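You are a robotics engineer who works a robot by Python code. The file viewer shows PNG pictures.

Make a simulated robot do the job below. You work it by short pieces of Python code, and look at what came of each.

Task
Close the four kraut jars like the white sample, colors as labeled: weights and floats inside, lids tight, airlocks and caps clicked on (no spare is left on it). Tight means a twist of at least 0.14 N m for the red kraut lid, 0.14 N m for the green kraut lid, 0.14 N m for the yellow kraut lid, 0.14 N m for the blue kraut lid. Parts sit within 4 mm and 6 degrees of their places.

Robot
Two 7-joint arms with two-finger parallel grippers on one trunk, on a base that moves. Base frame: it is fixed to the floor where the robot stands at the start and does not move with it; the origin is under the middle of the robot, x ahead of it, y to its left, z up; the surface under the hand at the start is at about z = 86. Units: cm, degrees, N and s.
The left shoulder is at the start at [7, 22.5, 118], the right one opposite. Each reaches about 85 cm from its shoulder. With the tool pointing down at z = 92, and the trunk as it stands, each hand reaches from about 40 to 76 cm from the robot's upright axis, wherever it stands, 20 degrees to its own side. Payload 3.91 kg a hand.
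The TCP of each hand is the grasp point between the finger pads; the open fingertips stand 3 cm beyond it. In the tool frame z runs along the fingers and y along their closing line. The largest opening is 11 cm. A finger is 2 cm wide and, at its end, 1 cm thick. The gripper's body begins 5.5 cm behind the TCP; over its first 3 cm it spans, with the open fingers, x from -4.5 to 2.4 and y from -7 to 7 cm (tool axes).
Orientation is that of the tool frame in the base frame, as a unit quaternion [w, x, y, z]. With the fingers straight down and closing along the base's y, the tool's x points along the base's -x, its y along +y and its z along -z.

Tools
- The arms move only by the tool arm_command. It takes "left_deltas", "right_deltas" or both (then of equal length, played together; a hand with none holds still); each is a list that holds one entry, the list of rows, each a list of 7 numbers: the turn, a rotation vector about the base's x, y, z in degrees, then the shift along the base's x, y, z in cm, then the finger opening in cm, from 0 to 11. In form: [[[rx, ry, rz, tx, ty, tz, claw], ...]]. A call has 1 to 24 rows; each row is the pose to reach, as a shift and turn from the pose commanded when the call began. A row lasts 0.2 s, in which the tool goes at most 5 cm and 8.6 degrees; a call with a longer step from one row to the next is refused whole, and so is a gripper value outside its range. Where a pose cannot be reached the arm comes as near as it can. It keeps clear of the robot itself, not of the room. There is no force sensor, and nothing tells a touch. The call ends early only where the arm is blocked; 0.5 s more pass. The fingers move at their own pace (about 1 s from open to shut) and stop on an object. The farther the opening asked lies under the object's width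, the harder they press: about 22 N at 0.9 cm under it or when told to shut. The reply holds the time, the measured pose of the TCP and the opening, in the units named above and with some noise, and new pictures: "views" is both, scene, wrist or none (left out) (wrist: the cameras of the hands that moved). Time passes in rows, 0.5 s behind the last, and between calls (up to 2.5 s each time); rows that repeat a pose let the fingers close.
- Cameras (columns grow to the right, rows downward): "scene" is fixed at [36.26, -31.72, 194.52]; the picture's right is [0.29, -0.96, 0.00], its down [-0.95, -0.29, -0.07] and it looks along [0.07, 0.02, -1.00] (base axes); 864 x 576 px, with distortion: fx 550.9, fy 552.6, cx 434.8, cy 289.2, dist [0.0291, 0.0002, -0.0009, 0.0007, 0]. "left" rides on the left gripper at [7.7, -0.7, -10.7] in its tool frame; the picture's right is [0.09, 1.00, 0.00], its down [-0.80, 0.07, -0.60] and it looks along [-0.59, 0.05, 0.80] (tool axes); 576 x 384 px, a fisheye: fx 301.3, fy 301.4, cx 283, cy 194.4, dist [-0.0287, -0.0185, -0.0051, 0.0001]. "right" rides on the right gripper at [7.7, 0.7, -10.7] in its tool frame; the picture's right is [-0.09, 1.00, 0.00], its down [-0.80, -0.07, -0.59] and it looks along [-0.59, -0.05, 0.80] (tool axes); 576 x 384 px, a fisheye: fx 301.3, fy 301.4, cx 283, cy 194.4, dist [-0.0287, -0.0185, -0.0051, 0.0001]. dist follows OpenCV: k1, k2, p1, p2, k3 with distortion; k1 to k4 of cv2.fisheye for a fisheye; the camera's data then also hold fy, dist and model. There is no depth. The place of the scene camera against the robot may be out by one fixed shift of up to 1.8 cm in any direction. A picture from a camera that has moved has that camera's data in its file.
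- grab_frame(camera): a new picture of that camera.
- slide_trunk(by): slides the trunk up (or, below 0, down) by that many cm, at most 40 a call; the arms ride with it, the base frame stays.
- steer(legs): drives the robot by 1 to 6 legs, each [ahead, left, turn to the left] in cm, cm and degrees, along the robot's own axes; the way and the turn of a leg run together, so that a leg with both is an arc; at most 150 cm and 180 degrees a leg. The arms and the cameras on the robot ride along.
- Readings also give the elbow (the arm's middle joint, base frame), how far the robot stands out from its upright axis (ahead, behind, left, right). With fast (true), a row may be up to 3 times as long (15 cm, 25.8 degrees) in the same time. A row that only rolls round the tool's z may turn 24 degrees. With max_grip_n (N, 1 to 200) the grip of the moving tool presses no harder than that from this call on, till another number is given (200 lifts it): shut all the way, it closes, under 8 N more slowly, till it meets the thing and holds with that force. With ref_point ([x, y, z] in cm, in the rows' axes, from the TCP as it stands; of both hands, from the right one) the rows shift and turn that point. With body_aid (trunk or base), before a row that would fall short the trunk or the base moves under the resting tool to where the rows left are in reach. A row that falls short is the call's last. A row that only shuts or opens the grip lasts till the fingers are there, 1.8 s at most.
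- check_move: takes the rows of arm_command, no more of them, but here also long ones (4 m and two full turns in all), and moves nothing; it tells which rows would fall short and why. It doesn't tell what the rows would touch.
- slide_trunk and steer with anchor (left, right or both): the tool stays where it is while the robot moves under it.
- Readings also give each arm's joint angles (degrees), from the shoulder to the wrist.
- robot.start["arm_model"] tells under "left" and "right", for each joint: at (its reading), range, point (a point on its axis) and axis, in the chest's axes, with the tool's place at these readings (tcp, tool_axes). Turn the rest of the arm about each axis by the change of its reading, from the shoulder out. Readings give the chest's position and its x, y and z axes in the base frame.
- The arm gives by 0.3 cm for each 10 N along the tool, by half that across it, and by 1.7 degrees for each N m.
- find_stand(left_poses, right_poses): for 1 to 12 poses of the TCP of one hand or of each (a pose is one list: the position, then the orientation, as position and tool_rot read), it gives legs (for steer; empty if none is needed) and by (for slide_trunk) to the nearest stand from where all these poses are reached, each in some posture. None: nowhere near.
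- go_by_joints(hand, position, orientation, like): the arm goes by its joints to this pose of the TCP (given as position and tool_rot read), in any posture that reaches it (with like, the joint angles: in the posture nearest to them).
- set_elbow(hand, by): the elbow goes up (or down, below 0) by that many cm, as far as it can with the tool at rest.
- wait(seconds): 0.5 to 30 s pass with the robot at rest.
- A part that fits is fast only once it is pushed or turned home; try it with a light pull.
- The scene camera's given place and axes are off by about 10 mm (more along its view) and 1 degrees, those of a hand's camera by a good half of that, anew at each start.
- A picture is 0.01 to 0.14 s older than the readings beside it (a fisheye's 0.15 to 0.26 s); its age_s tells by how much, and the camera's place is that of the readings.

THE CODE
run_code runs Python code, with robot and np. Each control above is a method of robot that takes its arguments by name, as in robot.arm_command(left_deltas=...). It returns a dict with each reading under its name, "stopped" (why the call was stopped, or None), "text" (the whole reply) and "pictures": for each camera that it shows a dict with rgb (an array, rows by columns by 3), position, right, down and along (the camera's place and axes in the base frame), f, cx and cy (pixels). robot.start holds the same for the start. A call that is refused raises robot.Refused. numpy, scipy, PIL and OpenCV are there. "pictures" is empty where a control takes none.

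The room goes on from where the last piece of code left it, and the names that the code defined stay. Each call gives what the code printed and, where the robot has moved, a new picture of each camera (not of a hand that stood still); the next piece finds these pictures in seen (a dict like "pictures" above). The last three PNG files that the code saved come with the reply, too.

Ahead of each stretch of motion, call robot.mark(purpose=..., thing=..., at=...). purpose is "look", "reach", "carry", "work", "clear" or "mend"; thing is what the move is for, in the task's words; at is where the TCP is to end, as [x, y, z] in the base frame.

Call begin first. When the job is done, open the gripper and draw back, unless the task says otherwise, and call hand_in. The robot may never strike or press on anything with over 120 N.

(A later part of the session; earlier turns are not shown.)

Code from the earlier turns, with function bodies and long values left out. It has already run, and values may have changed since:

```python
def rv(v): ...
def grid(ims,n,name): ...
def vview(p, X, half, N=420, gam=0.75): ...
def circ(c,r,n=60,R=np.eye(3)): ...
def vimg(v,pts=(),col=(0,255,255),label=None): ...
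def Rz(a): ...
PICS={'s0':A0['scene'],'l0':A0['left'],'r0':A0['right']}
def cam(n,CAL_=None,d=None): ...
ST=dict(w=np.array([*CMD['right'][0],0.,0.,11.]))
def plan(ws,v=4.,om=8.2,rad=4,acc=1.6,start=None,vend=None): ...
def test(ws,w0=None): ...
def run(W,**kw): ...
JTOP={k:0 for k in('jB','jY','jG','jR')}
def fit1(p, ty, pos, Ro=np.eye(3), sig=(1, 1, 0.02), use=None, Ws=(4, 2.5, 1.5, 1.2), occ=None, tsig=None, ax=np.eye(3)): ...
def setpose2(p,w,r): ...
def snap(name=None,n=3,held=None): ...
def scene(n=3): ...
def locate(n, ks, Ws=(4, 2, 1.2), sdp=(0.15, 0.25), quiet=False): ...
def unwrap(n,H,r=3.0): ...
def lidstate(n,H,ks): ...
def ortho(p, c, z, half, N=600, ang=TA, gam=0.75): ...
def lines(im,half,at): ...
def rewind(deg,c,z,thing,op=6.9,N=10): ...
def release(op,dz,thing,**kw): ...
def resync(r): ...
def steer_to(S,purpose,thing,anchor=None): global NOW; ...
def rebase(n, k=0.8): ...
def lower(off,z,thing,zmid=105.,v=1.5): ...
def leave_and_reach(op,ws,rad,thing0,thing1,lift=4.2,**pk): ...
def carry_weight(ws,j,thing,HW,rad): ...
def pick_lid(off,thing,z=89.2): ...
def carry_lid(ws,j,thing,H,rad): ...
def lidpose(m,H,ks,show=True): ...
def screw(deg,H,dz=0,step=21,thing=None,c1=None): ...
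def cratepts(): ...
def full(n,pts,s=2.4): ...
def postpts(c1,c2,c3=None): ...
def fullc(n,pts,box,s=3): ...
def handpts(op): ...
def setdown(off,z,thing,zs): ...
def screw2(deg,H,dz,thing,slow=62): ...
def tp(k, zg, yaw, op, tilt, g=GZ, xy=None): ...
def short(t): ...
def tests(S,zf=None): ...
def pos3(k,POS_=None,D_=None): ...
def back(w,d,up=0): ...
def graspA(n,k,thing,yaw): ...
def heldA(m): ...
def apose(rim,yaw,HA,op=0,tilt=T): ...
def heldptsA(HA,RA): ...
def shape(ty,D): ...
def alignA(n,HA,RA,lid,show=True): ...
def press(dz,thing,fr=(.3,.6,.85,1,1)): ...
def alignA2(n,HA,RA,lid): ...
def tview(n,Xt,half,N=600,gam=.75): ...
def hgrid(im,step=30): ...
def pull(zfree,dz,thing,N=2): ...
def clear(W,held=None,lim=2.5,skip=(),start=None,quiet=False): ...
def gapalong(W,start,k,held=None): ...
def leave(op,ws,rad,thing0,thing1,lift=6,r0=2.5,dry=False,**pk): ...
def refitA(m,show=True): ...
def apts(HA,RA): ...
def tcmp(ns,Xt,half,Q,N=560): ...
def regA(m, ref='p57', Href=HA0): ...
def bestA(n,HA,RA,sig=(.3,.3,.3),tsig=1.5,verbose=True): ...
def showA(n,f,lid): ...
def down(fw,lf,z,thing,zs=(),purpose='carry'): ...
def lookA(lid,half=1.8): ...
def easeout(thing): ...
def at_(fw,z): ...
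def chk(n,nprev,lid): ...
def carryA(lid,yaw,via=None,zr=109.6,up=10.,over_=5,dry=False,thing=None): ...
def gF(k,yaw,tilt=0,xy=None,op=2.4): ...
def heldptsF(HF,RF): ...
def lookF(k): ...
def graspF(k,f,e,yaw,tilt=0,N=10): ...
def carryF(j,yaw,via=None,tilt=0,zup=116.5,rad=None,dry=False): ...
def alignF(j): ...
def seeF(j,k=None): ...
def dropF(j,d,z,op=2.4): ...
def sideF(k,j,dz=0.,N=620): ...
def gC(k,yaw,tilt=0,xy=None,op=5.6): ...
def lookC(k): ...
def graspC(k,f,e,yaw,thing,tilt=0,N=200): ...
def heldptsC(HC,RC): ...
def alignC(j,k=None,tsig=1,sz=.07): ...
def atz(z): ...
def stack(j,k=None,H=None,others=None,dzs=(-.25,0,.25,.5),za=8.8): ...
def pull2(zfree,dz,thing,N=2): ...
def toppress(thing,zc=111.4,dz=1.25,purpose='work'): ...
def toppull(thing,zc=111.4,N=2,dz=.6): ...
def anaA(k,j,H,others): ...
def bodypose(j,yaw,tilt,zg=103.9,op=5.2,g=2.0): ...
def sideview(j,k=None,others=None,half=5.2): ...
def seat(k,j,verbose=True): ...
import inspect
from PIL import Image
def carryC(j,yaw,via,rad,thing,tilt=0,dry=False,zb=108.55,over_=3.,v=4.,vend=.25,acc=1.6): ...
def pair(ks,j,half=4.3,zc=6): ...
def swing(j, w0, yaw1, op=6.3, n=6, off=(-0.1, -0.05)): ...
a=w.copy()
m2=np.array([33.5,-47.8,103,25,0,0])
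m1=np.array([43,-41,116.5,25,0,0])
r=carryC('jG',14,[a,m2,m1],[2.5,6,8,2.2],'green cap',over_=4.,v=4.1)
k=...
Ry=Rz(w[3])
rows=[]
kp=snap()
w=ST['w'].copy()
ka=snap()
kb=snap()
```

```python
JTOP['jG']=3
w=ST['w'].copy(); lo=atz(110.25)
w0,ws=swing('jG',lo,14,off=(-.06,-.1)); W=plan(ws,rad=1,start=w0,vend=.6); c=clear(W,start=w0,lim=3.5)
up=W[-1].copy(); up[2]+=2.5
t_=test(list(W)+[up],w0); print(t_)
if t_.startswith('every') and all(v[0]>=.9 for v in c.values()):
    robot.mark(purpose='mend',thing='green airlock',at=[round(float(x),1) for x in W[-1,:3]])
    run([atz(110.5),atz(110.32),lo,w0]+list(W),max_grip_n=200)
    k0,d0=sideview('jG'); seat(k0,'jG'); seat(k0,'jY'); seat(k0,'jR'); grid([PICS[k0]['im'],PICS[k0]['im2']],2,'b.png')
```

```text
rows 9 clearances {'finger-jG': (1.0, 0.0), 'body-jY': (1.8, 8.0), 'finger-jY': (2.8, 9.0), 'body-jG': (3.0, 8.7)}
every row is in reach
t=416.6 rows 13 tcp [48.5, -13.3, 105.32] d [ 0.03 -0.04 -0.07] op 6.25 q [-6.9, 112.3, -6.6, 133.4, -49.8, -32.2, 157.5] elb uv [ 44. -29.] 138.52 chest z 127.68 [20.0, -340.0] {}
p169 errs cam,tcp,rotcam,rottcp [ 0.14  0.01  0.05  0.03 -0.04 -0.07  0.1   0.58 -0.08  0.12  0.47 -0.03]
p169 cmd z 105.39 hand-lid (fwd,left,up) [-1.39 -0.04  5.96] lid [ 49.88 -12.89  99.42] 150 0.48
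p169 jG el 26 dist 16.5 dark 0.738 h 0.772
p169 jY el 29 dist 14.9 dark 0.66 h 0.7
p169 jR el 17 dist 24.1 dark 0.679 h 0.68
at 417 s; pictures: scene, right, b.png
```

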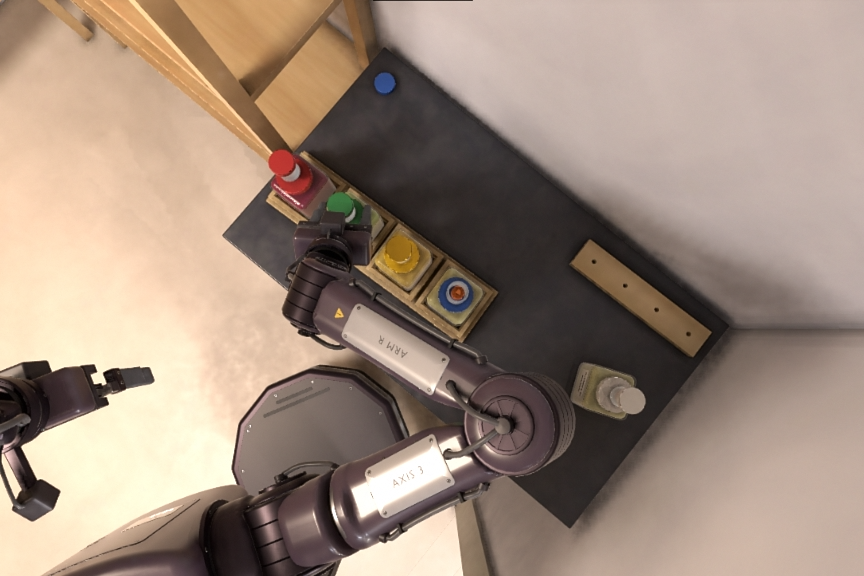

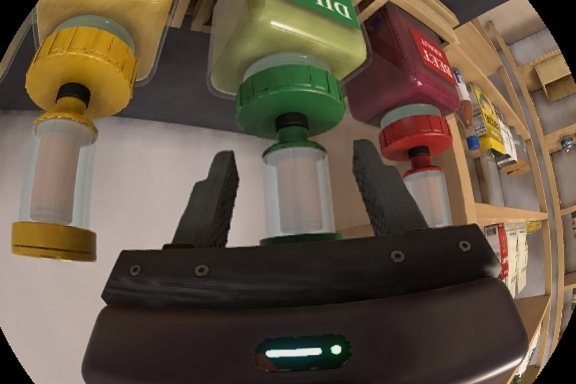

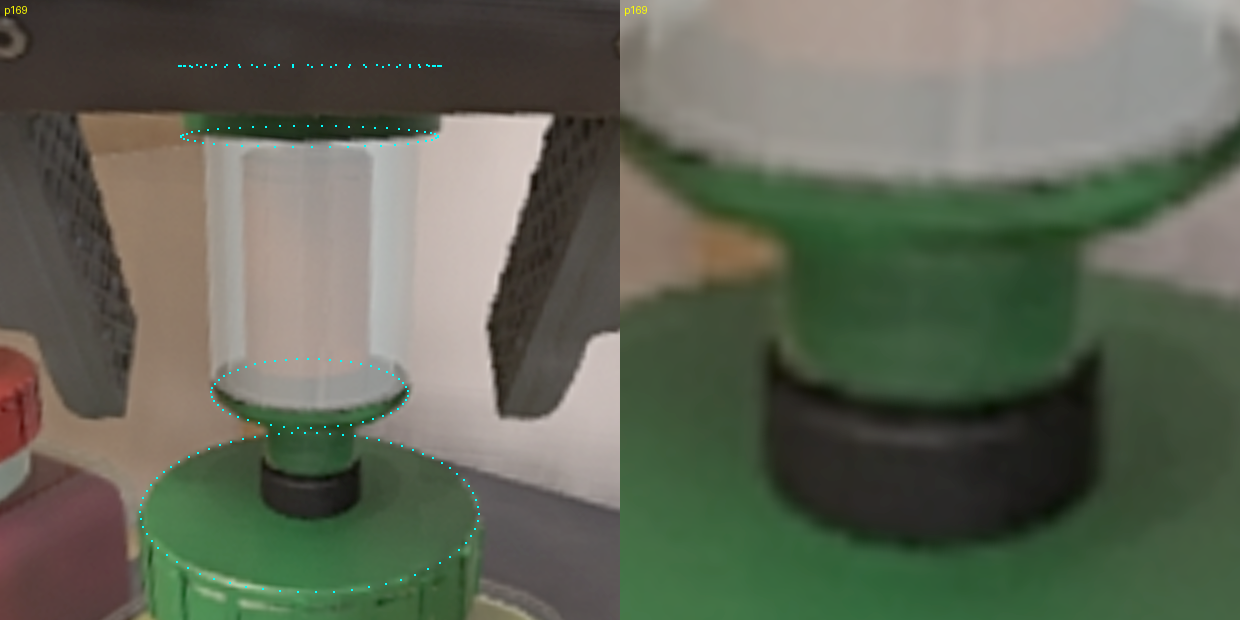

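```python
w=ST['w'].copy(); w[:2]+=(Rz(14)@[-.04,.02,0])[:2]; w[5]=0
robot.mark(purpose='mend',thing='green airlock',at=[round(float(x),1) for x in atz(106.7)[:3]])
run([w],max_grip_n=200)
k0,d0=sideview('jG'); seat(k0,'jG')
run([atz(z) for z in(105.6,106.2,107.0,107.6,107.85,107.6,107.1,106.75,106.7)])
k1,d1=sideview('jG')
grid([PICS[k0]['im'],PICS[k0]['im2'],PICS[k1]['im'],PICS[k1]['im2']],2,'b.png')
```

```text
t=417.6 rows 1 tcp [48.54, -13.19, 105.23] d [ 0.12  0.06 -0.16] op 3.29 q [-7.9, 112.2, -5.4, 133.4, -50.4, -32.7, 157.8] elb uv [ 44. -29.] 138.4 chest z 127.68 [20.0, -340.0] {}
p170 errs cam,tcp,rotcam,rottcp [ 0.13  0.13 -0.06  0.12  0.06 -0.16 -0.22  0.27 -0.08 -0.1   0.19 -0.  ]
p170 cmd z 105.39 hand-lid (fwd,left,up) [-1.46 -0.01  5.95] lid [ 49.94 -12.82  99.35] 150 0.29
p170 jG el 26 dist 16.5 dark 0.775 h 0.811
t=419.5 rows 9 tcp [48.5, -13.17, 107.2] d [0.08 0.08 0.5 ] op 3.25 q [-4.0, 114.1, -6.1, 134.5, -52.1, -30.5, 159.5] elb uv [ 43. -29.] 139.79 chest z 127.64 [20.0, -340.0] {}
p171 errs cam,tcp,rotcam,rottcp [ 0.04  0.1   0.6   0.08  0.08  0.5  -0.11 -0.56 -0.12 -0.04 -0.54 -0.26]
p171 cmd z 106.7 hand-lid (fwd,left,up) [-1.56 -0.03  7.87] lid [ 49.98 -12.77  99.27] 145 0.36
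at 420 s; pictures: scene, right, b.png
```

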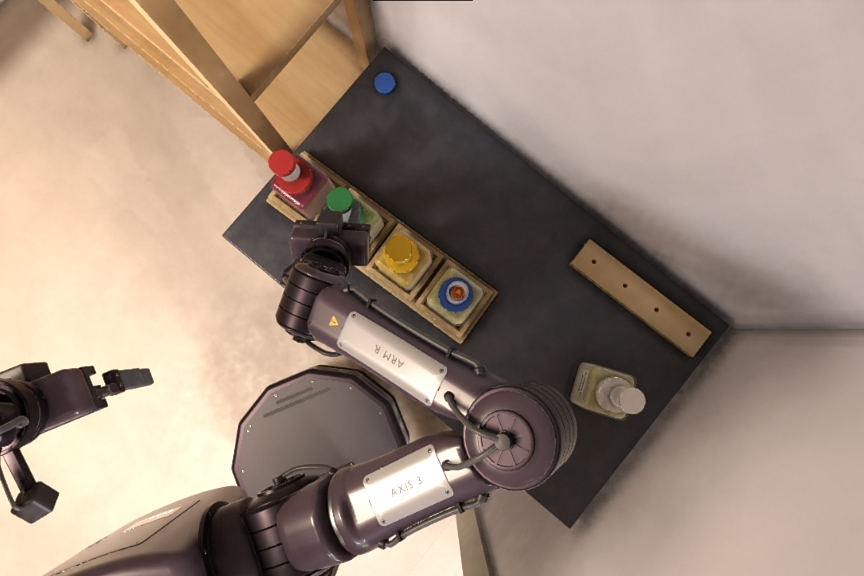

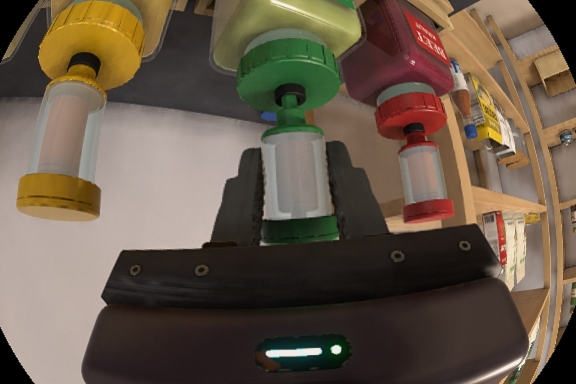

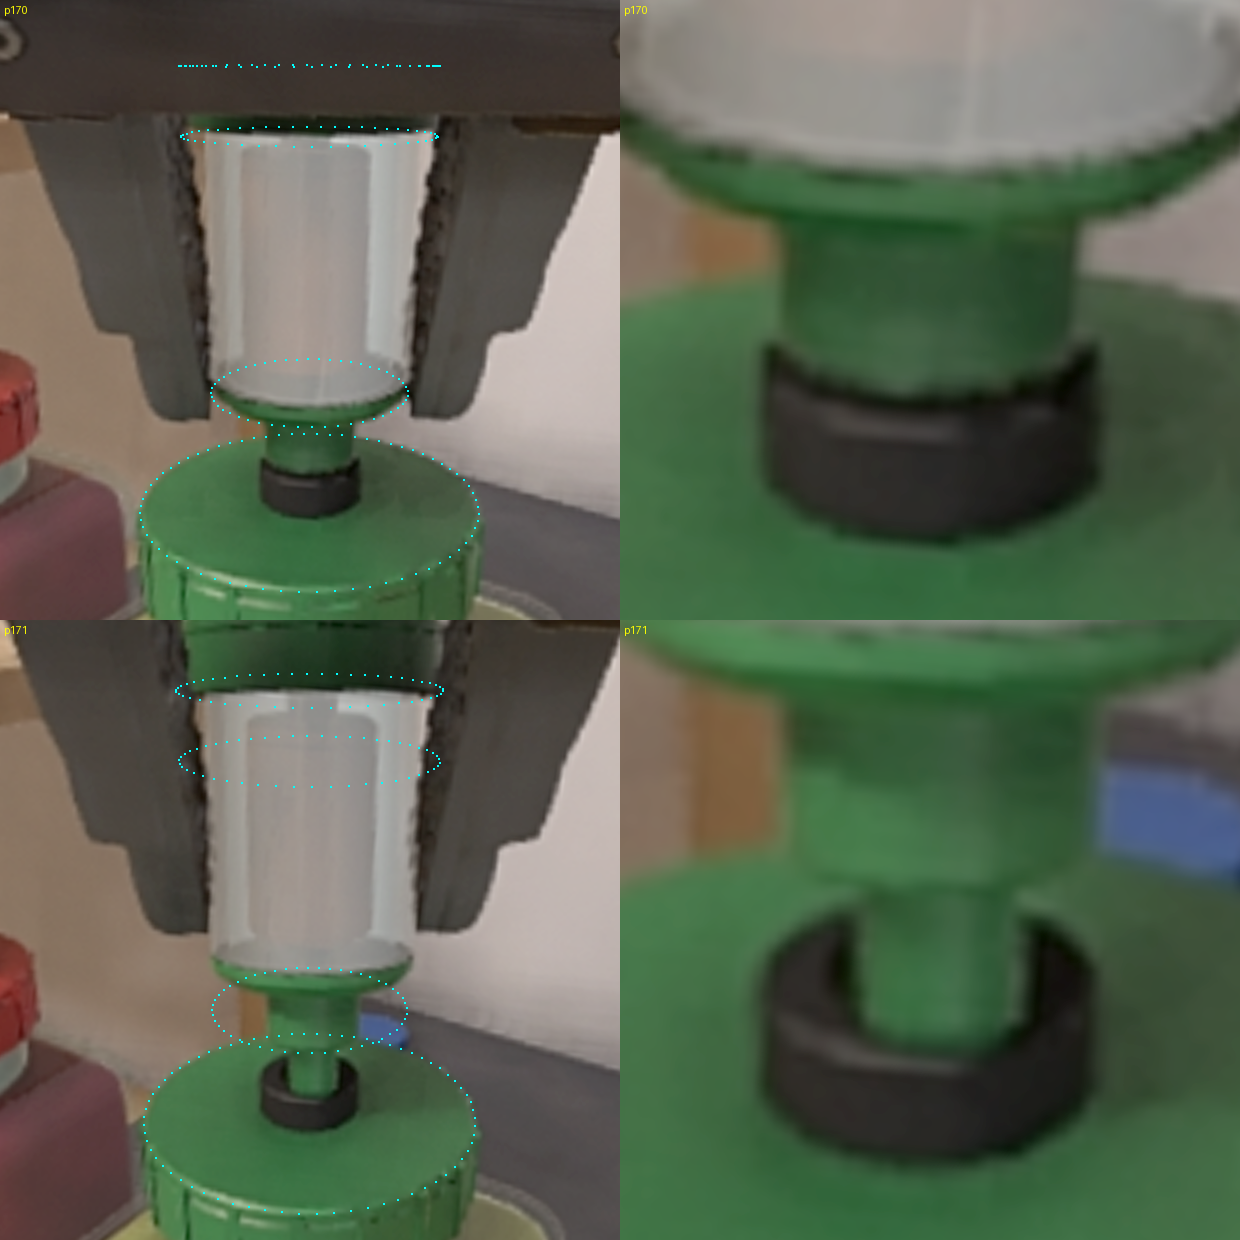

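```python
k=snap(); p=cam(k); t,R=p['tool']; c=pos3('lidG@')
fl=fit1(p,'lid',c,sig=(.3,.3,.1),occ=[(c+[0,0,9.3],np.eye(3),[(1.8,-5.5,0),(.9,-7.2,-5.4)])],Ws=(4,2,1.2)); c=fl['pos']; print(c, Rz(14).T@(t-c))
Q=np.vstack([circ(c+[0,0,7.88+.65],2.03,50),circ(c+[0,0,8.95+.65],2.03,50),circ(c+[0,0,8.62-5.05+.65],1.68,50),circ(c+[0,0,1.51],2.96,70)])
vimg(vview(p,c+[0,0,6],5,1100),[Q],label=k).save('a.png')
s=robot.grab_frame(camera='scene')['pictures']['scene']['rgb']
ims=[]
for im in (s,):
    ims.append(Image.fromarray(im[140:300,260:440]).resize((1080,960),Image.LANCZOS))
ims[0].save('b.png')
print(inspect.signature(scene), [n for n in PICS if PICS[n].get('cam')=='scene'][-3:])
```

```text
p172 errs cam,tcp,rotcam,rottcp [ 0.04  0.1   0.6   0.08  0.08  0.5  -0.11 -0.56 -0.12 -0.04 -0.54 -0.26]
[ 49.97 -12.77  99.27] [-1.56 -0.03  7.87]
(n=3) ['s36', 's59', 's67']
at 420 s; pictures: a.png, b.png
```

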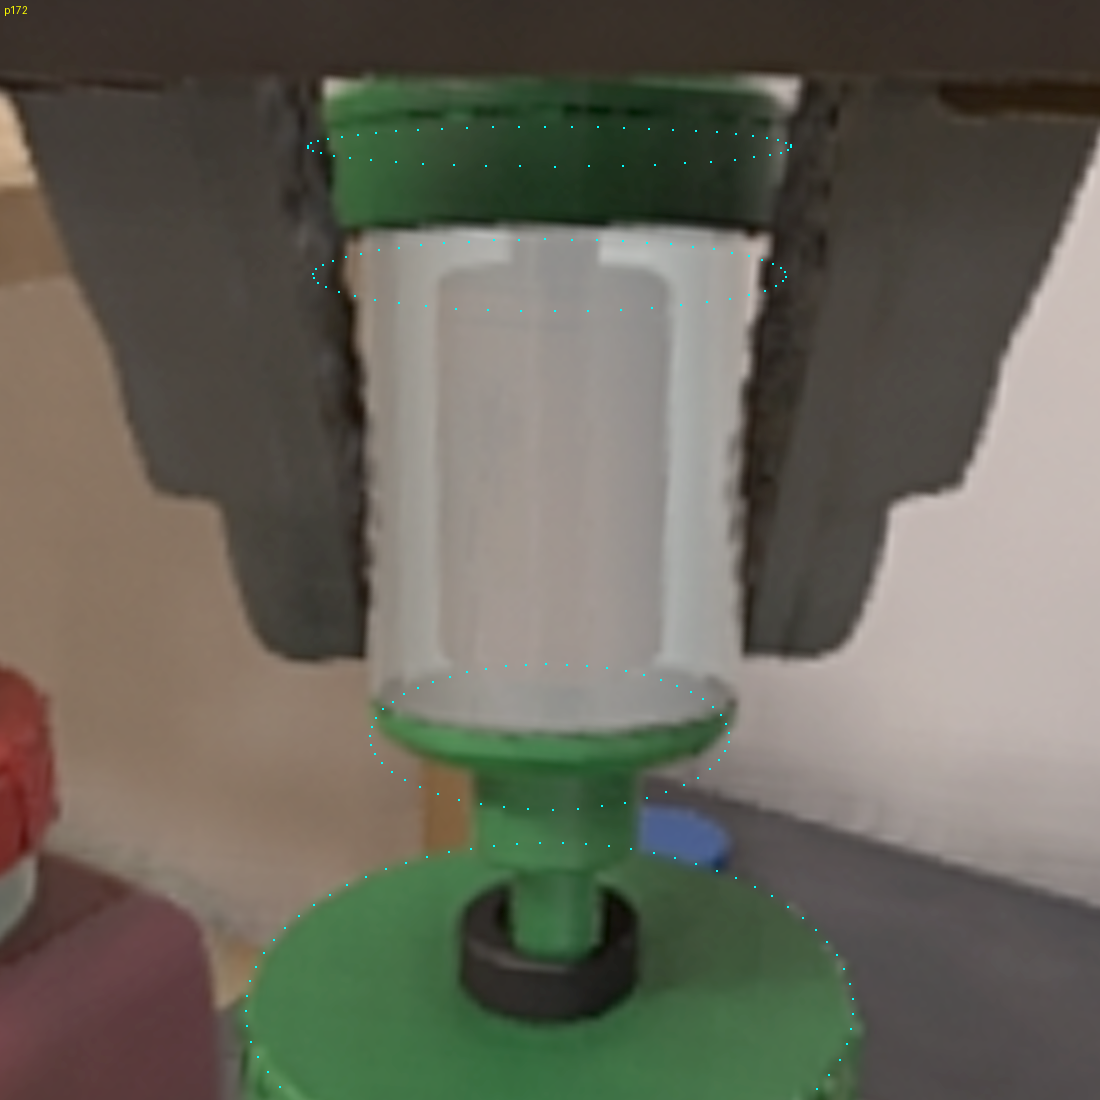

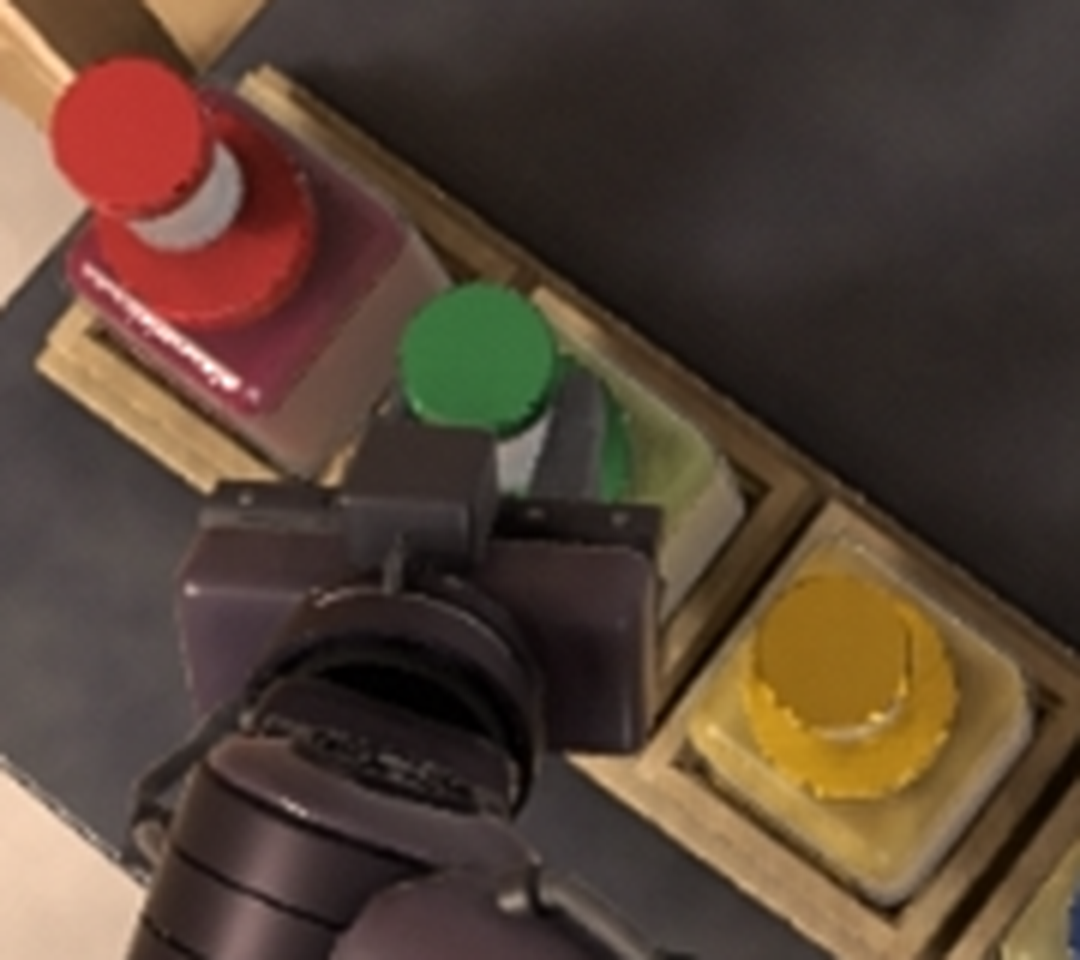

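```python
Ry=Rz(14)
def model(base,tl):
    # base: home-equivalent lid-bottom point carried by the airlock; tl: lean (deg) away from the hand
    Rm=Ry@rv([0,tl,0]); tip=base
    cs=[(7.88,2.03),(8.95,2.03),(3.57,1.68),(2.25,.78),(1.35,.40)]
    return np.vstack([circ(np.array([0,0,z-1.35]),r,40)@Rm.T+tip for z,r in cs]),Rm
ims=[]
for kk,dz,fw,tl in(('p159',1.42,0,0),('p170',.1,0,0),(k,.75,-.2,7),(k,.85,-.2,9)):
    pp=cam(kk); j='jR' if kk=='p159' else 'jG'; c0=pos3('lid'+j[1]+'@')
    cc=fit1(pp,'lid',c0,sig=(.3,.3,.1),occ=[(c0+[0,0,9.3],np.eye(3),[(1.8,-5.5,0),(.9,-7.2,-5.4)])],Ws=(4,2,1.2))['pos']
    Q,Rm=model(cc+Ry@[fw,-.06*(kk==k),0]+[0,0,1.35+dz],tl); ims.append(vimg(vview(pp,cc+[0,0,6],4.7,800),[Q],label=f'{kk} {tl}'))
grid(ims,2,'a.png')
```

```text
at 420 s; pictures: a.png
```

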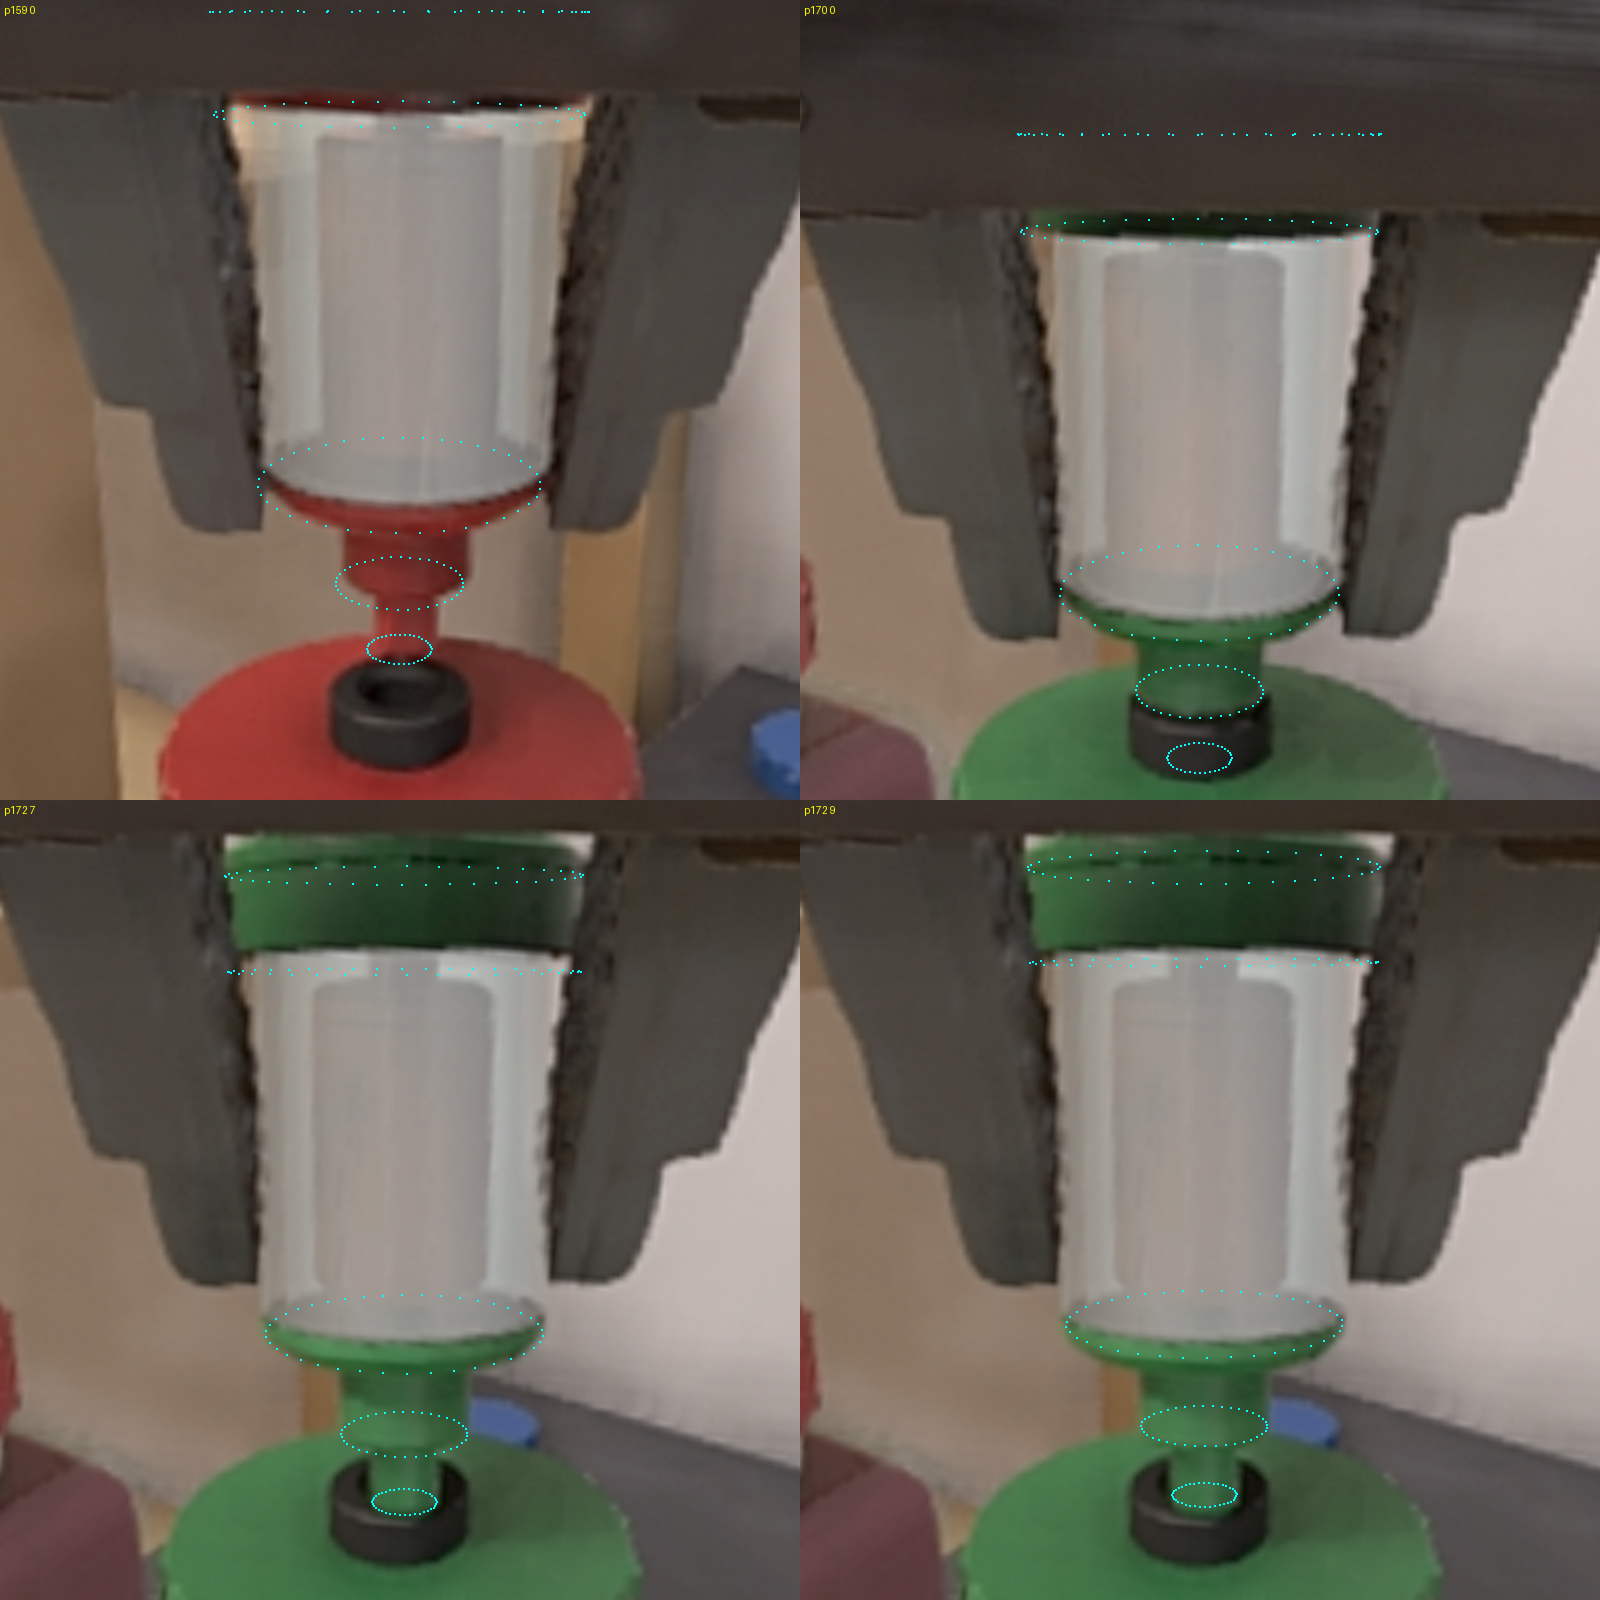

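```python
sk=scene(); sp=cam(sk); out={}
for j,dz,fw in(('R',0,0),('Y',0,0),('G',.8,.8)):
    c0=pos3('lid'+j+'@')+[0,0,7.88+dz]+Ry@[fw,0,0]
    f_=fit1(sp,'cap',c0,sig=(.6,.6,.01),Ws=(3,2,1.2)); out[j]=f_; print(j,np.round(Ry.T@(f_['pos']-pos3('lid'+j+'@')),2),f_['n'],round(f_['med'],2))
vimg(vview(sp,pos3('lidG@')+[0,0,8],16,1000),[o['X'] for o in out.values()]).save('a.png')
for kk in('p169','p170',k):
    pp=cam(kk); print(kk)
    base=pos3('lidG@'); cc=fit1(pp,'lid',base,sig=(.3,.3,.1),occ=[(base+[0,0,9.3],np.eye(3),[(1.8,-5.5,0),(.9,-7.2,-5.4)])],Ws=(4,2,1.2))['pos']
    PICS[kk]['big']=vimg(vview(pp,cc+[0,0,8.2+(.7 if kk==k else 0)],2.6,620),label=kk)
grid([PICS[kk]['big'] for kk in('p169','p170',k)],3,'b.png')
```

```text
R [0.05 0.01 7.88] 45 0.23
Y [ 0.16 -0.04  7.88] 48 0.32
G [ 0.77 -0.09  8.68] 47 0.38
p169
p170
p172
at 420 s; pictures: a.png, b.png
```

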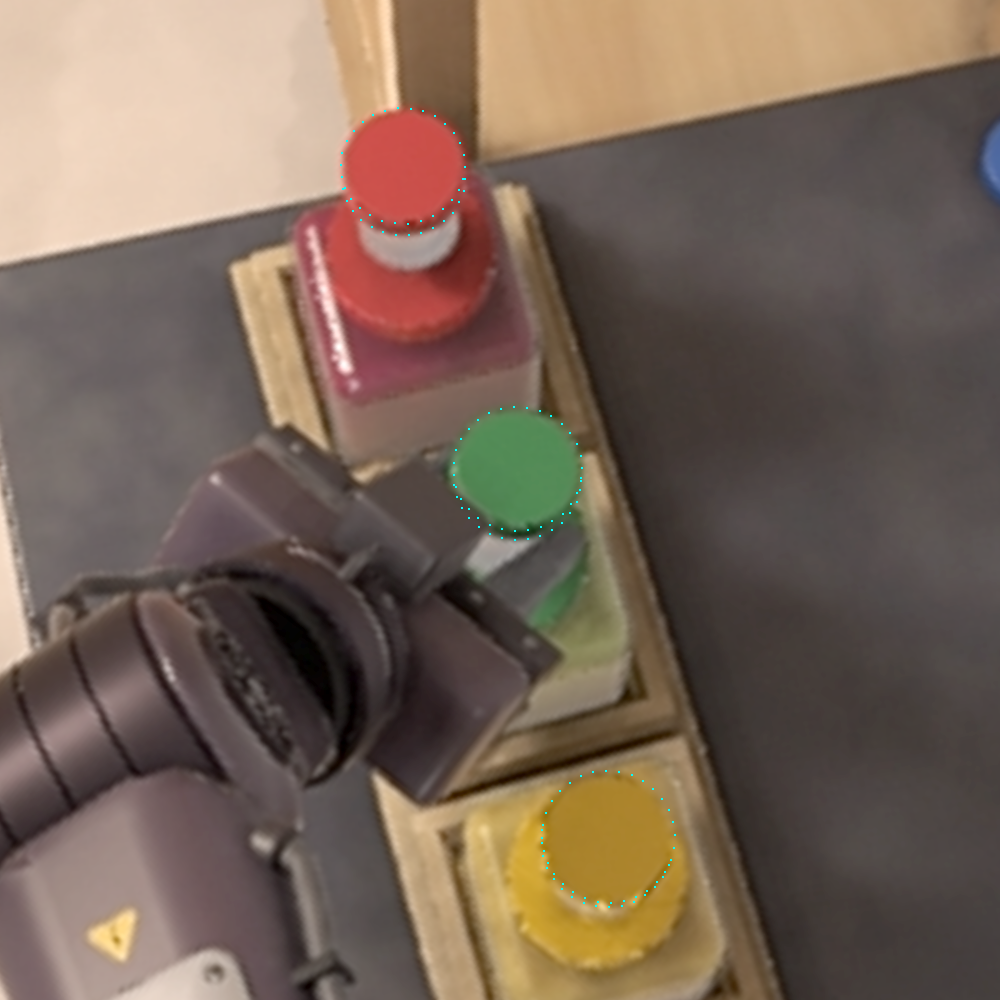

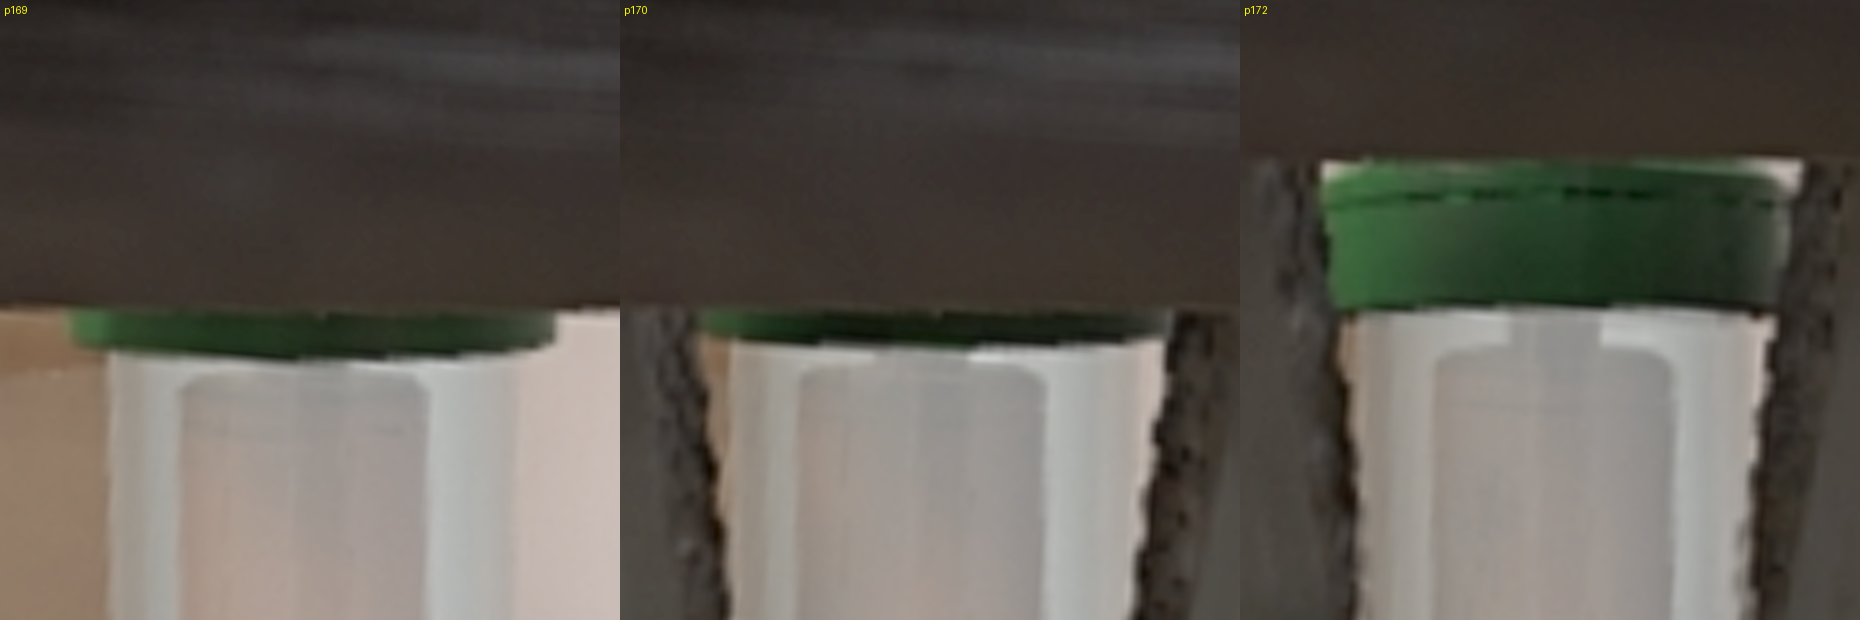

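```python
w=ST['w'].copy(); print(w)
e=w.copy(); e[:2]+=(Ry@[-.64,.04,0])[:2]; e[2]=107.6; e[4]=50.5
u=w.copy(); u[2]=107.3; u2=w.copy(); u2[2]=107.65
rows=[u,u2]+[u2+(e-u2)*s for s in(.2,.5,.8,1)]
low=e.copy(); low[2]=105.4
t_=test(rows+[low]); print(t_); c=clear(np.array(rows+[low]),start=np.r_[w[:5],3.3],lim=3.5)
if t_.startswith('every') and all(v[0]>1 for kk,v in c.items() if kk[1]!='jG'):
    robot.mark(purpose='mend',thing='green airlock',at=[round(float(x),1) for x in e[:3]]); run(rows)
    k=snap(); pp=cam(k); c0=pos3('lidG@')
    cc=fit1(pp,'lid',c0,sig=(.3,.3,.1),occ=[(c0+[0,0,9.8],np.eye(3),[(1.8,-5.5,0),(.9,-7.4,-5.4)])],Ws=(4,2,1.2))['pos']; print(cc,Ry.T@(pp['tool'][0]-cc))
    Q,Rm=model(cc+[0,0,1.35+1.25],0); vimg(vview(pp,cc+[0,0,6.2],5,1000),[Q],label=k).save('a.png')
    sk=scene(); f_=fit1(cam(sk),'cap',c0+[0,0,7.88+1.3],sig=(.6,.6,.01),Ws=(3,2,1.2)); print('cap',np.round(Ry.T@(f_['pos']-c0),2),f_['n'],f_['med'])
    vimg(vview(cam(sk),c0+[0,0,9],6,700),[f_['X']]).save('b.png')
```

```text
[ 48.42 -13.25 106.7   14.    42.     0.  ]
every row is in reach
rows 7 clearances {'finger-jG': (-2.1, 5.0), 'body-jY': (1.9, 7.0)}
t=421.0 rows 6 tcp [47.83, -13.25, 107.45] d [ 0.04  0.12 -0.15] op 3.25 q [-0.5, 113.7, -13.0, 138.9, -46.9, -41.9, 157.9] elb uv [ 43. -30.] 139.37 chest z 127.59 [20.0, -340.0] {}
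p174 errs cam,tcp,rotcam,rottcp [ 0.    0.   -0.09  0.04  0.12 -0.15 -0.35  0.36 -0.18 -0.3   0.38 -0.27]
[ 49.95 -12.8   99.54] [-2.21  0.01  7.96]
cap [-0.11 -0.03  9.18] 47 0.35761044009194115
at 421 s; pictures: scene, right, a.png, b.png
```

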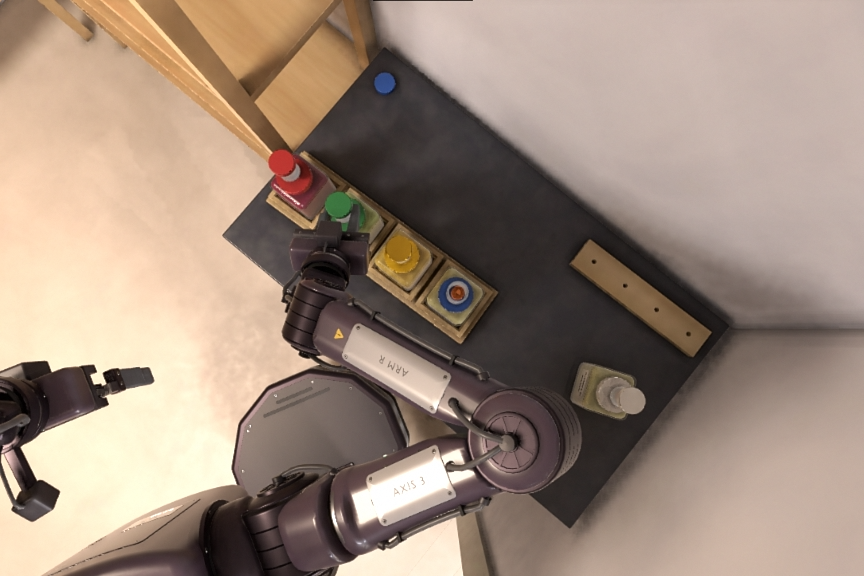

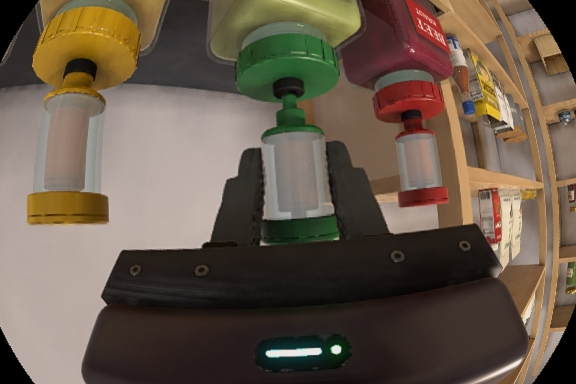

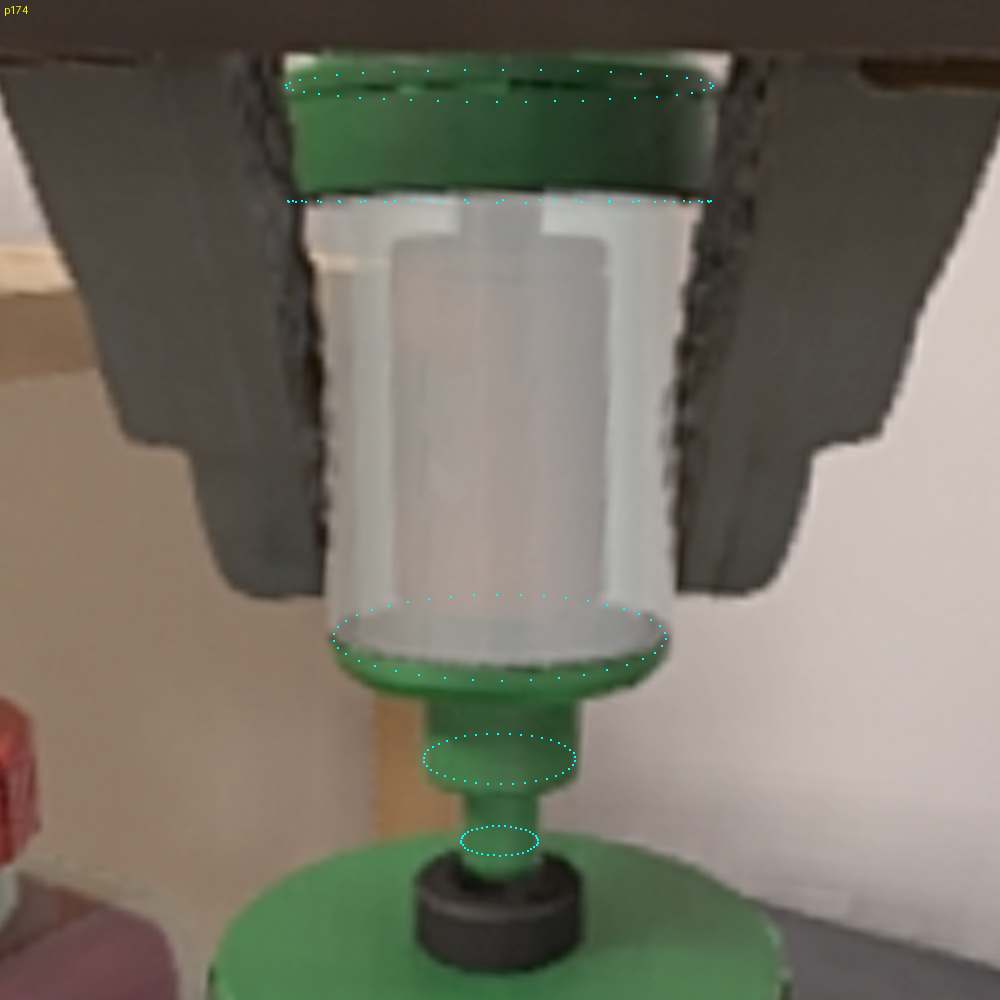

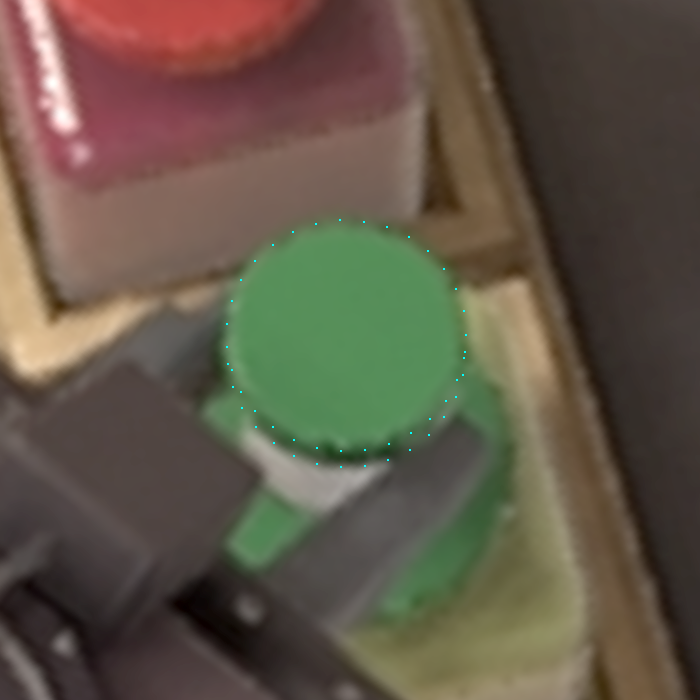

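```python
w=ST['w'].copy(); a=w.copy(); a[:2]+=(Ry@[.2,.01,0])[:2]; a[2]+=.03; w=a
robot.mark(purpose='mend',thing='green airlock',at=[round(float(x),1) for x in atz(106.75)[:3]])
run([a,atz(107.5),atz(107.25),atz(106.95),atz(106.75)])
def gl(dz):
    k=snap(); pp=cam(k); c0=pos3('lidG@')
    cc=fit1(pp,'lid',c0,sig=(.3,.3,.1),occ=[(c0+[0,0,8.62+dz],np.eye(3),[(1.8,-5.5,0),(.9,-7.4,-5.4)])],Ws=(4,2,1.2))['pos']; print(cc,Ry.T@(pp['tool'][0]-cc))
    Q,Rm=model(cc+[0,0,1.35+dz],0); vimg(vview(pp,cc+[0,0,5.8],5,1000),[Q],label=k).save('a.png')
    sk=scene(); f_=fit1(cam(sk),'cap',c0+[0,0,7.88+dz],sig=(.6,.6,.01),Ws=(3,2,1.2)); print('cap',np.round(Ry.T@(f_['pos']-c0),2),f_['n'],f_['med']); return k
k=gl(.4)
```

```text
t=422.2 rows 5 tcp [48.01, -13.34, 106.78] d [ 0.03 -0.03  0.03] op 3.25 q [-1.8, 112.4, -13.2, 138.1, -45.4, -43.6, 156.1] elb uv [ 43. -30.] 138.57 chest z 127.6 [20.0, -340.0] {}
p176 errs cam,tcp,rotcam,rottcp [-0.01 -0.02  0.22  0.03 -0.03  0.03 -0.3  -0.07 -0.21 -0.18 -0.12 -0.11]
[ 49.83 -12.86  99.32] [-1.9  -0.01  7.53]
cap [0.24 0.04 8.28] 47 0.3027336543697604
at 422 s; pictures: scene, right, a.png
```

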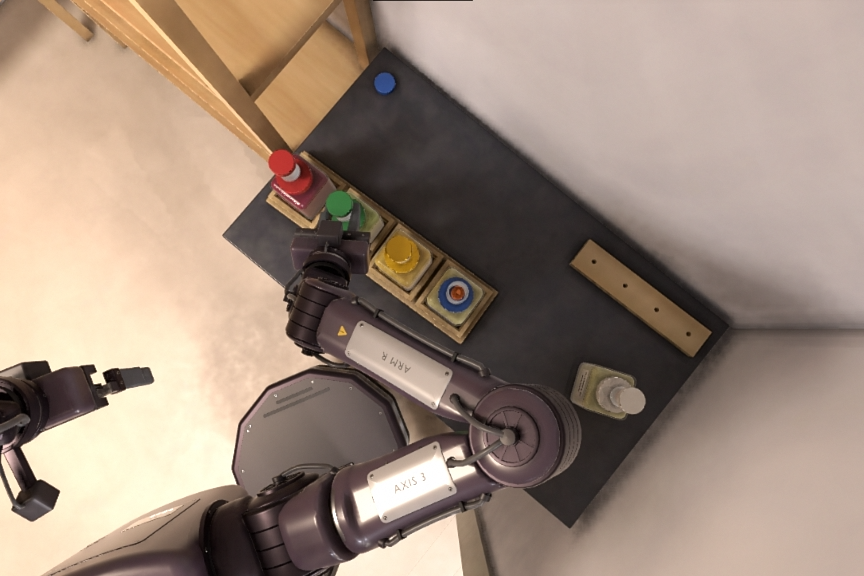

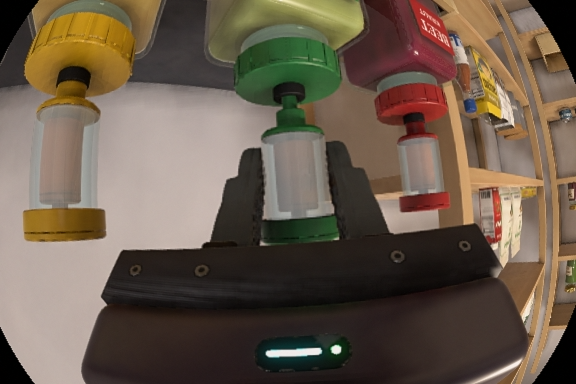

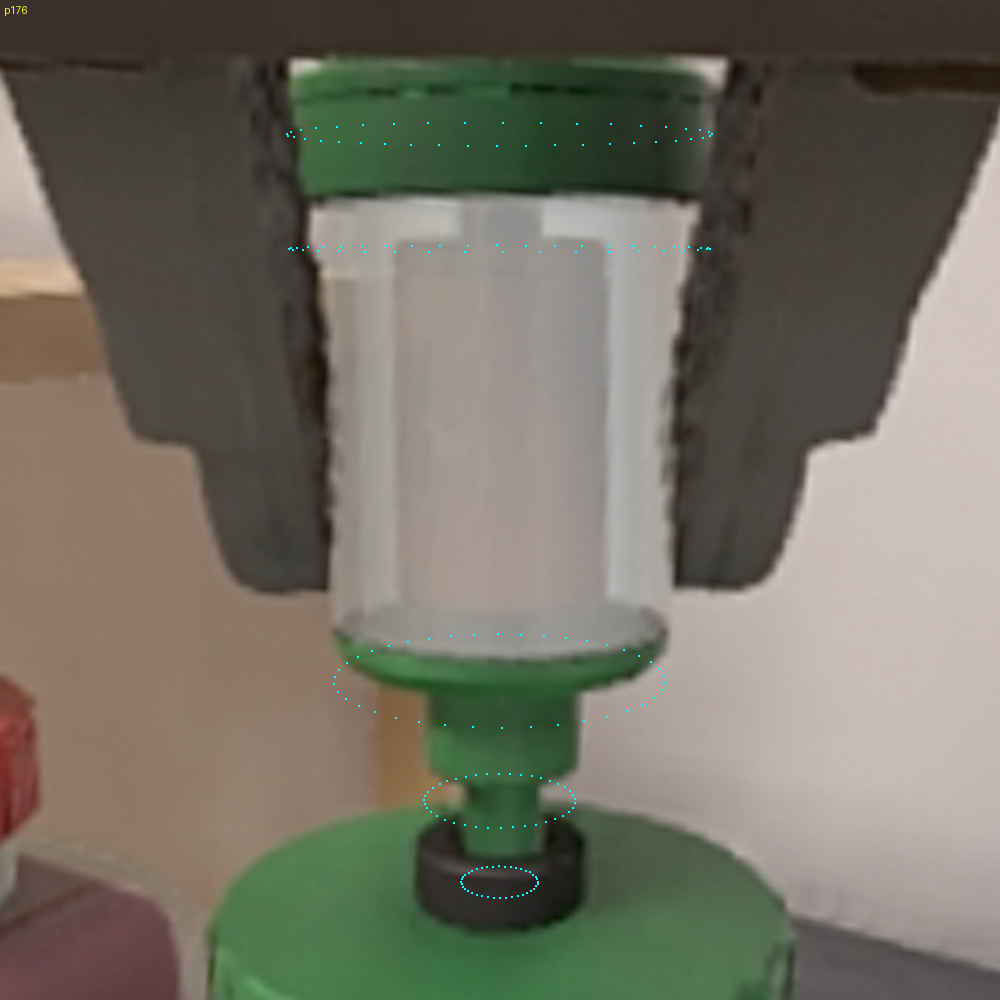

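```python
down(-.06,0,106.0,'green airlock',zs=[106.55,106.3,106.1],purpose='work')
k=gl(0); seat(k,'jG')
```

```text
t=423.2 rows 4 tcp [48.11, -13.17, 106.14] d [0.18 0.15 0.14] op 3.25 q [-3.1, 111.2, -13.7, 137.8, -43.8, -45.8, 154.5] elb uv [ 44. -30.] 137.49 chest z 127.6 [20.0, -340.0] {}
p178 errs cam,tcp,rotcam,rottcp [ 0.12  0.    0.1   0.18  0.15  0.14 -0.07 -0.37 -0.36 -0.03 -0.57 -0.33]
[ 49.89 -12.82  99.33] [-1.89  0.02  6.77]
cap [ 0.12 -0.02  7.88] 47 0.2955065947787259
p178 jG el 20 dist 16.7 dark 0.73 h 0.741
at 423 s; pictures: scene, right, a.png
```

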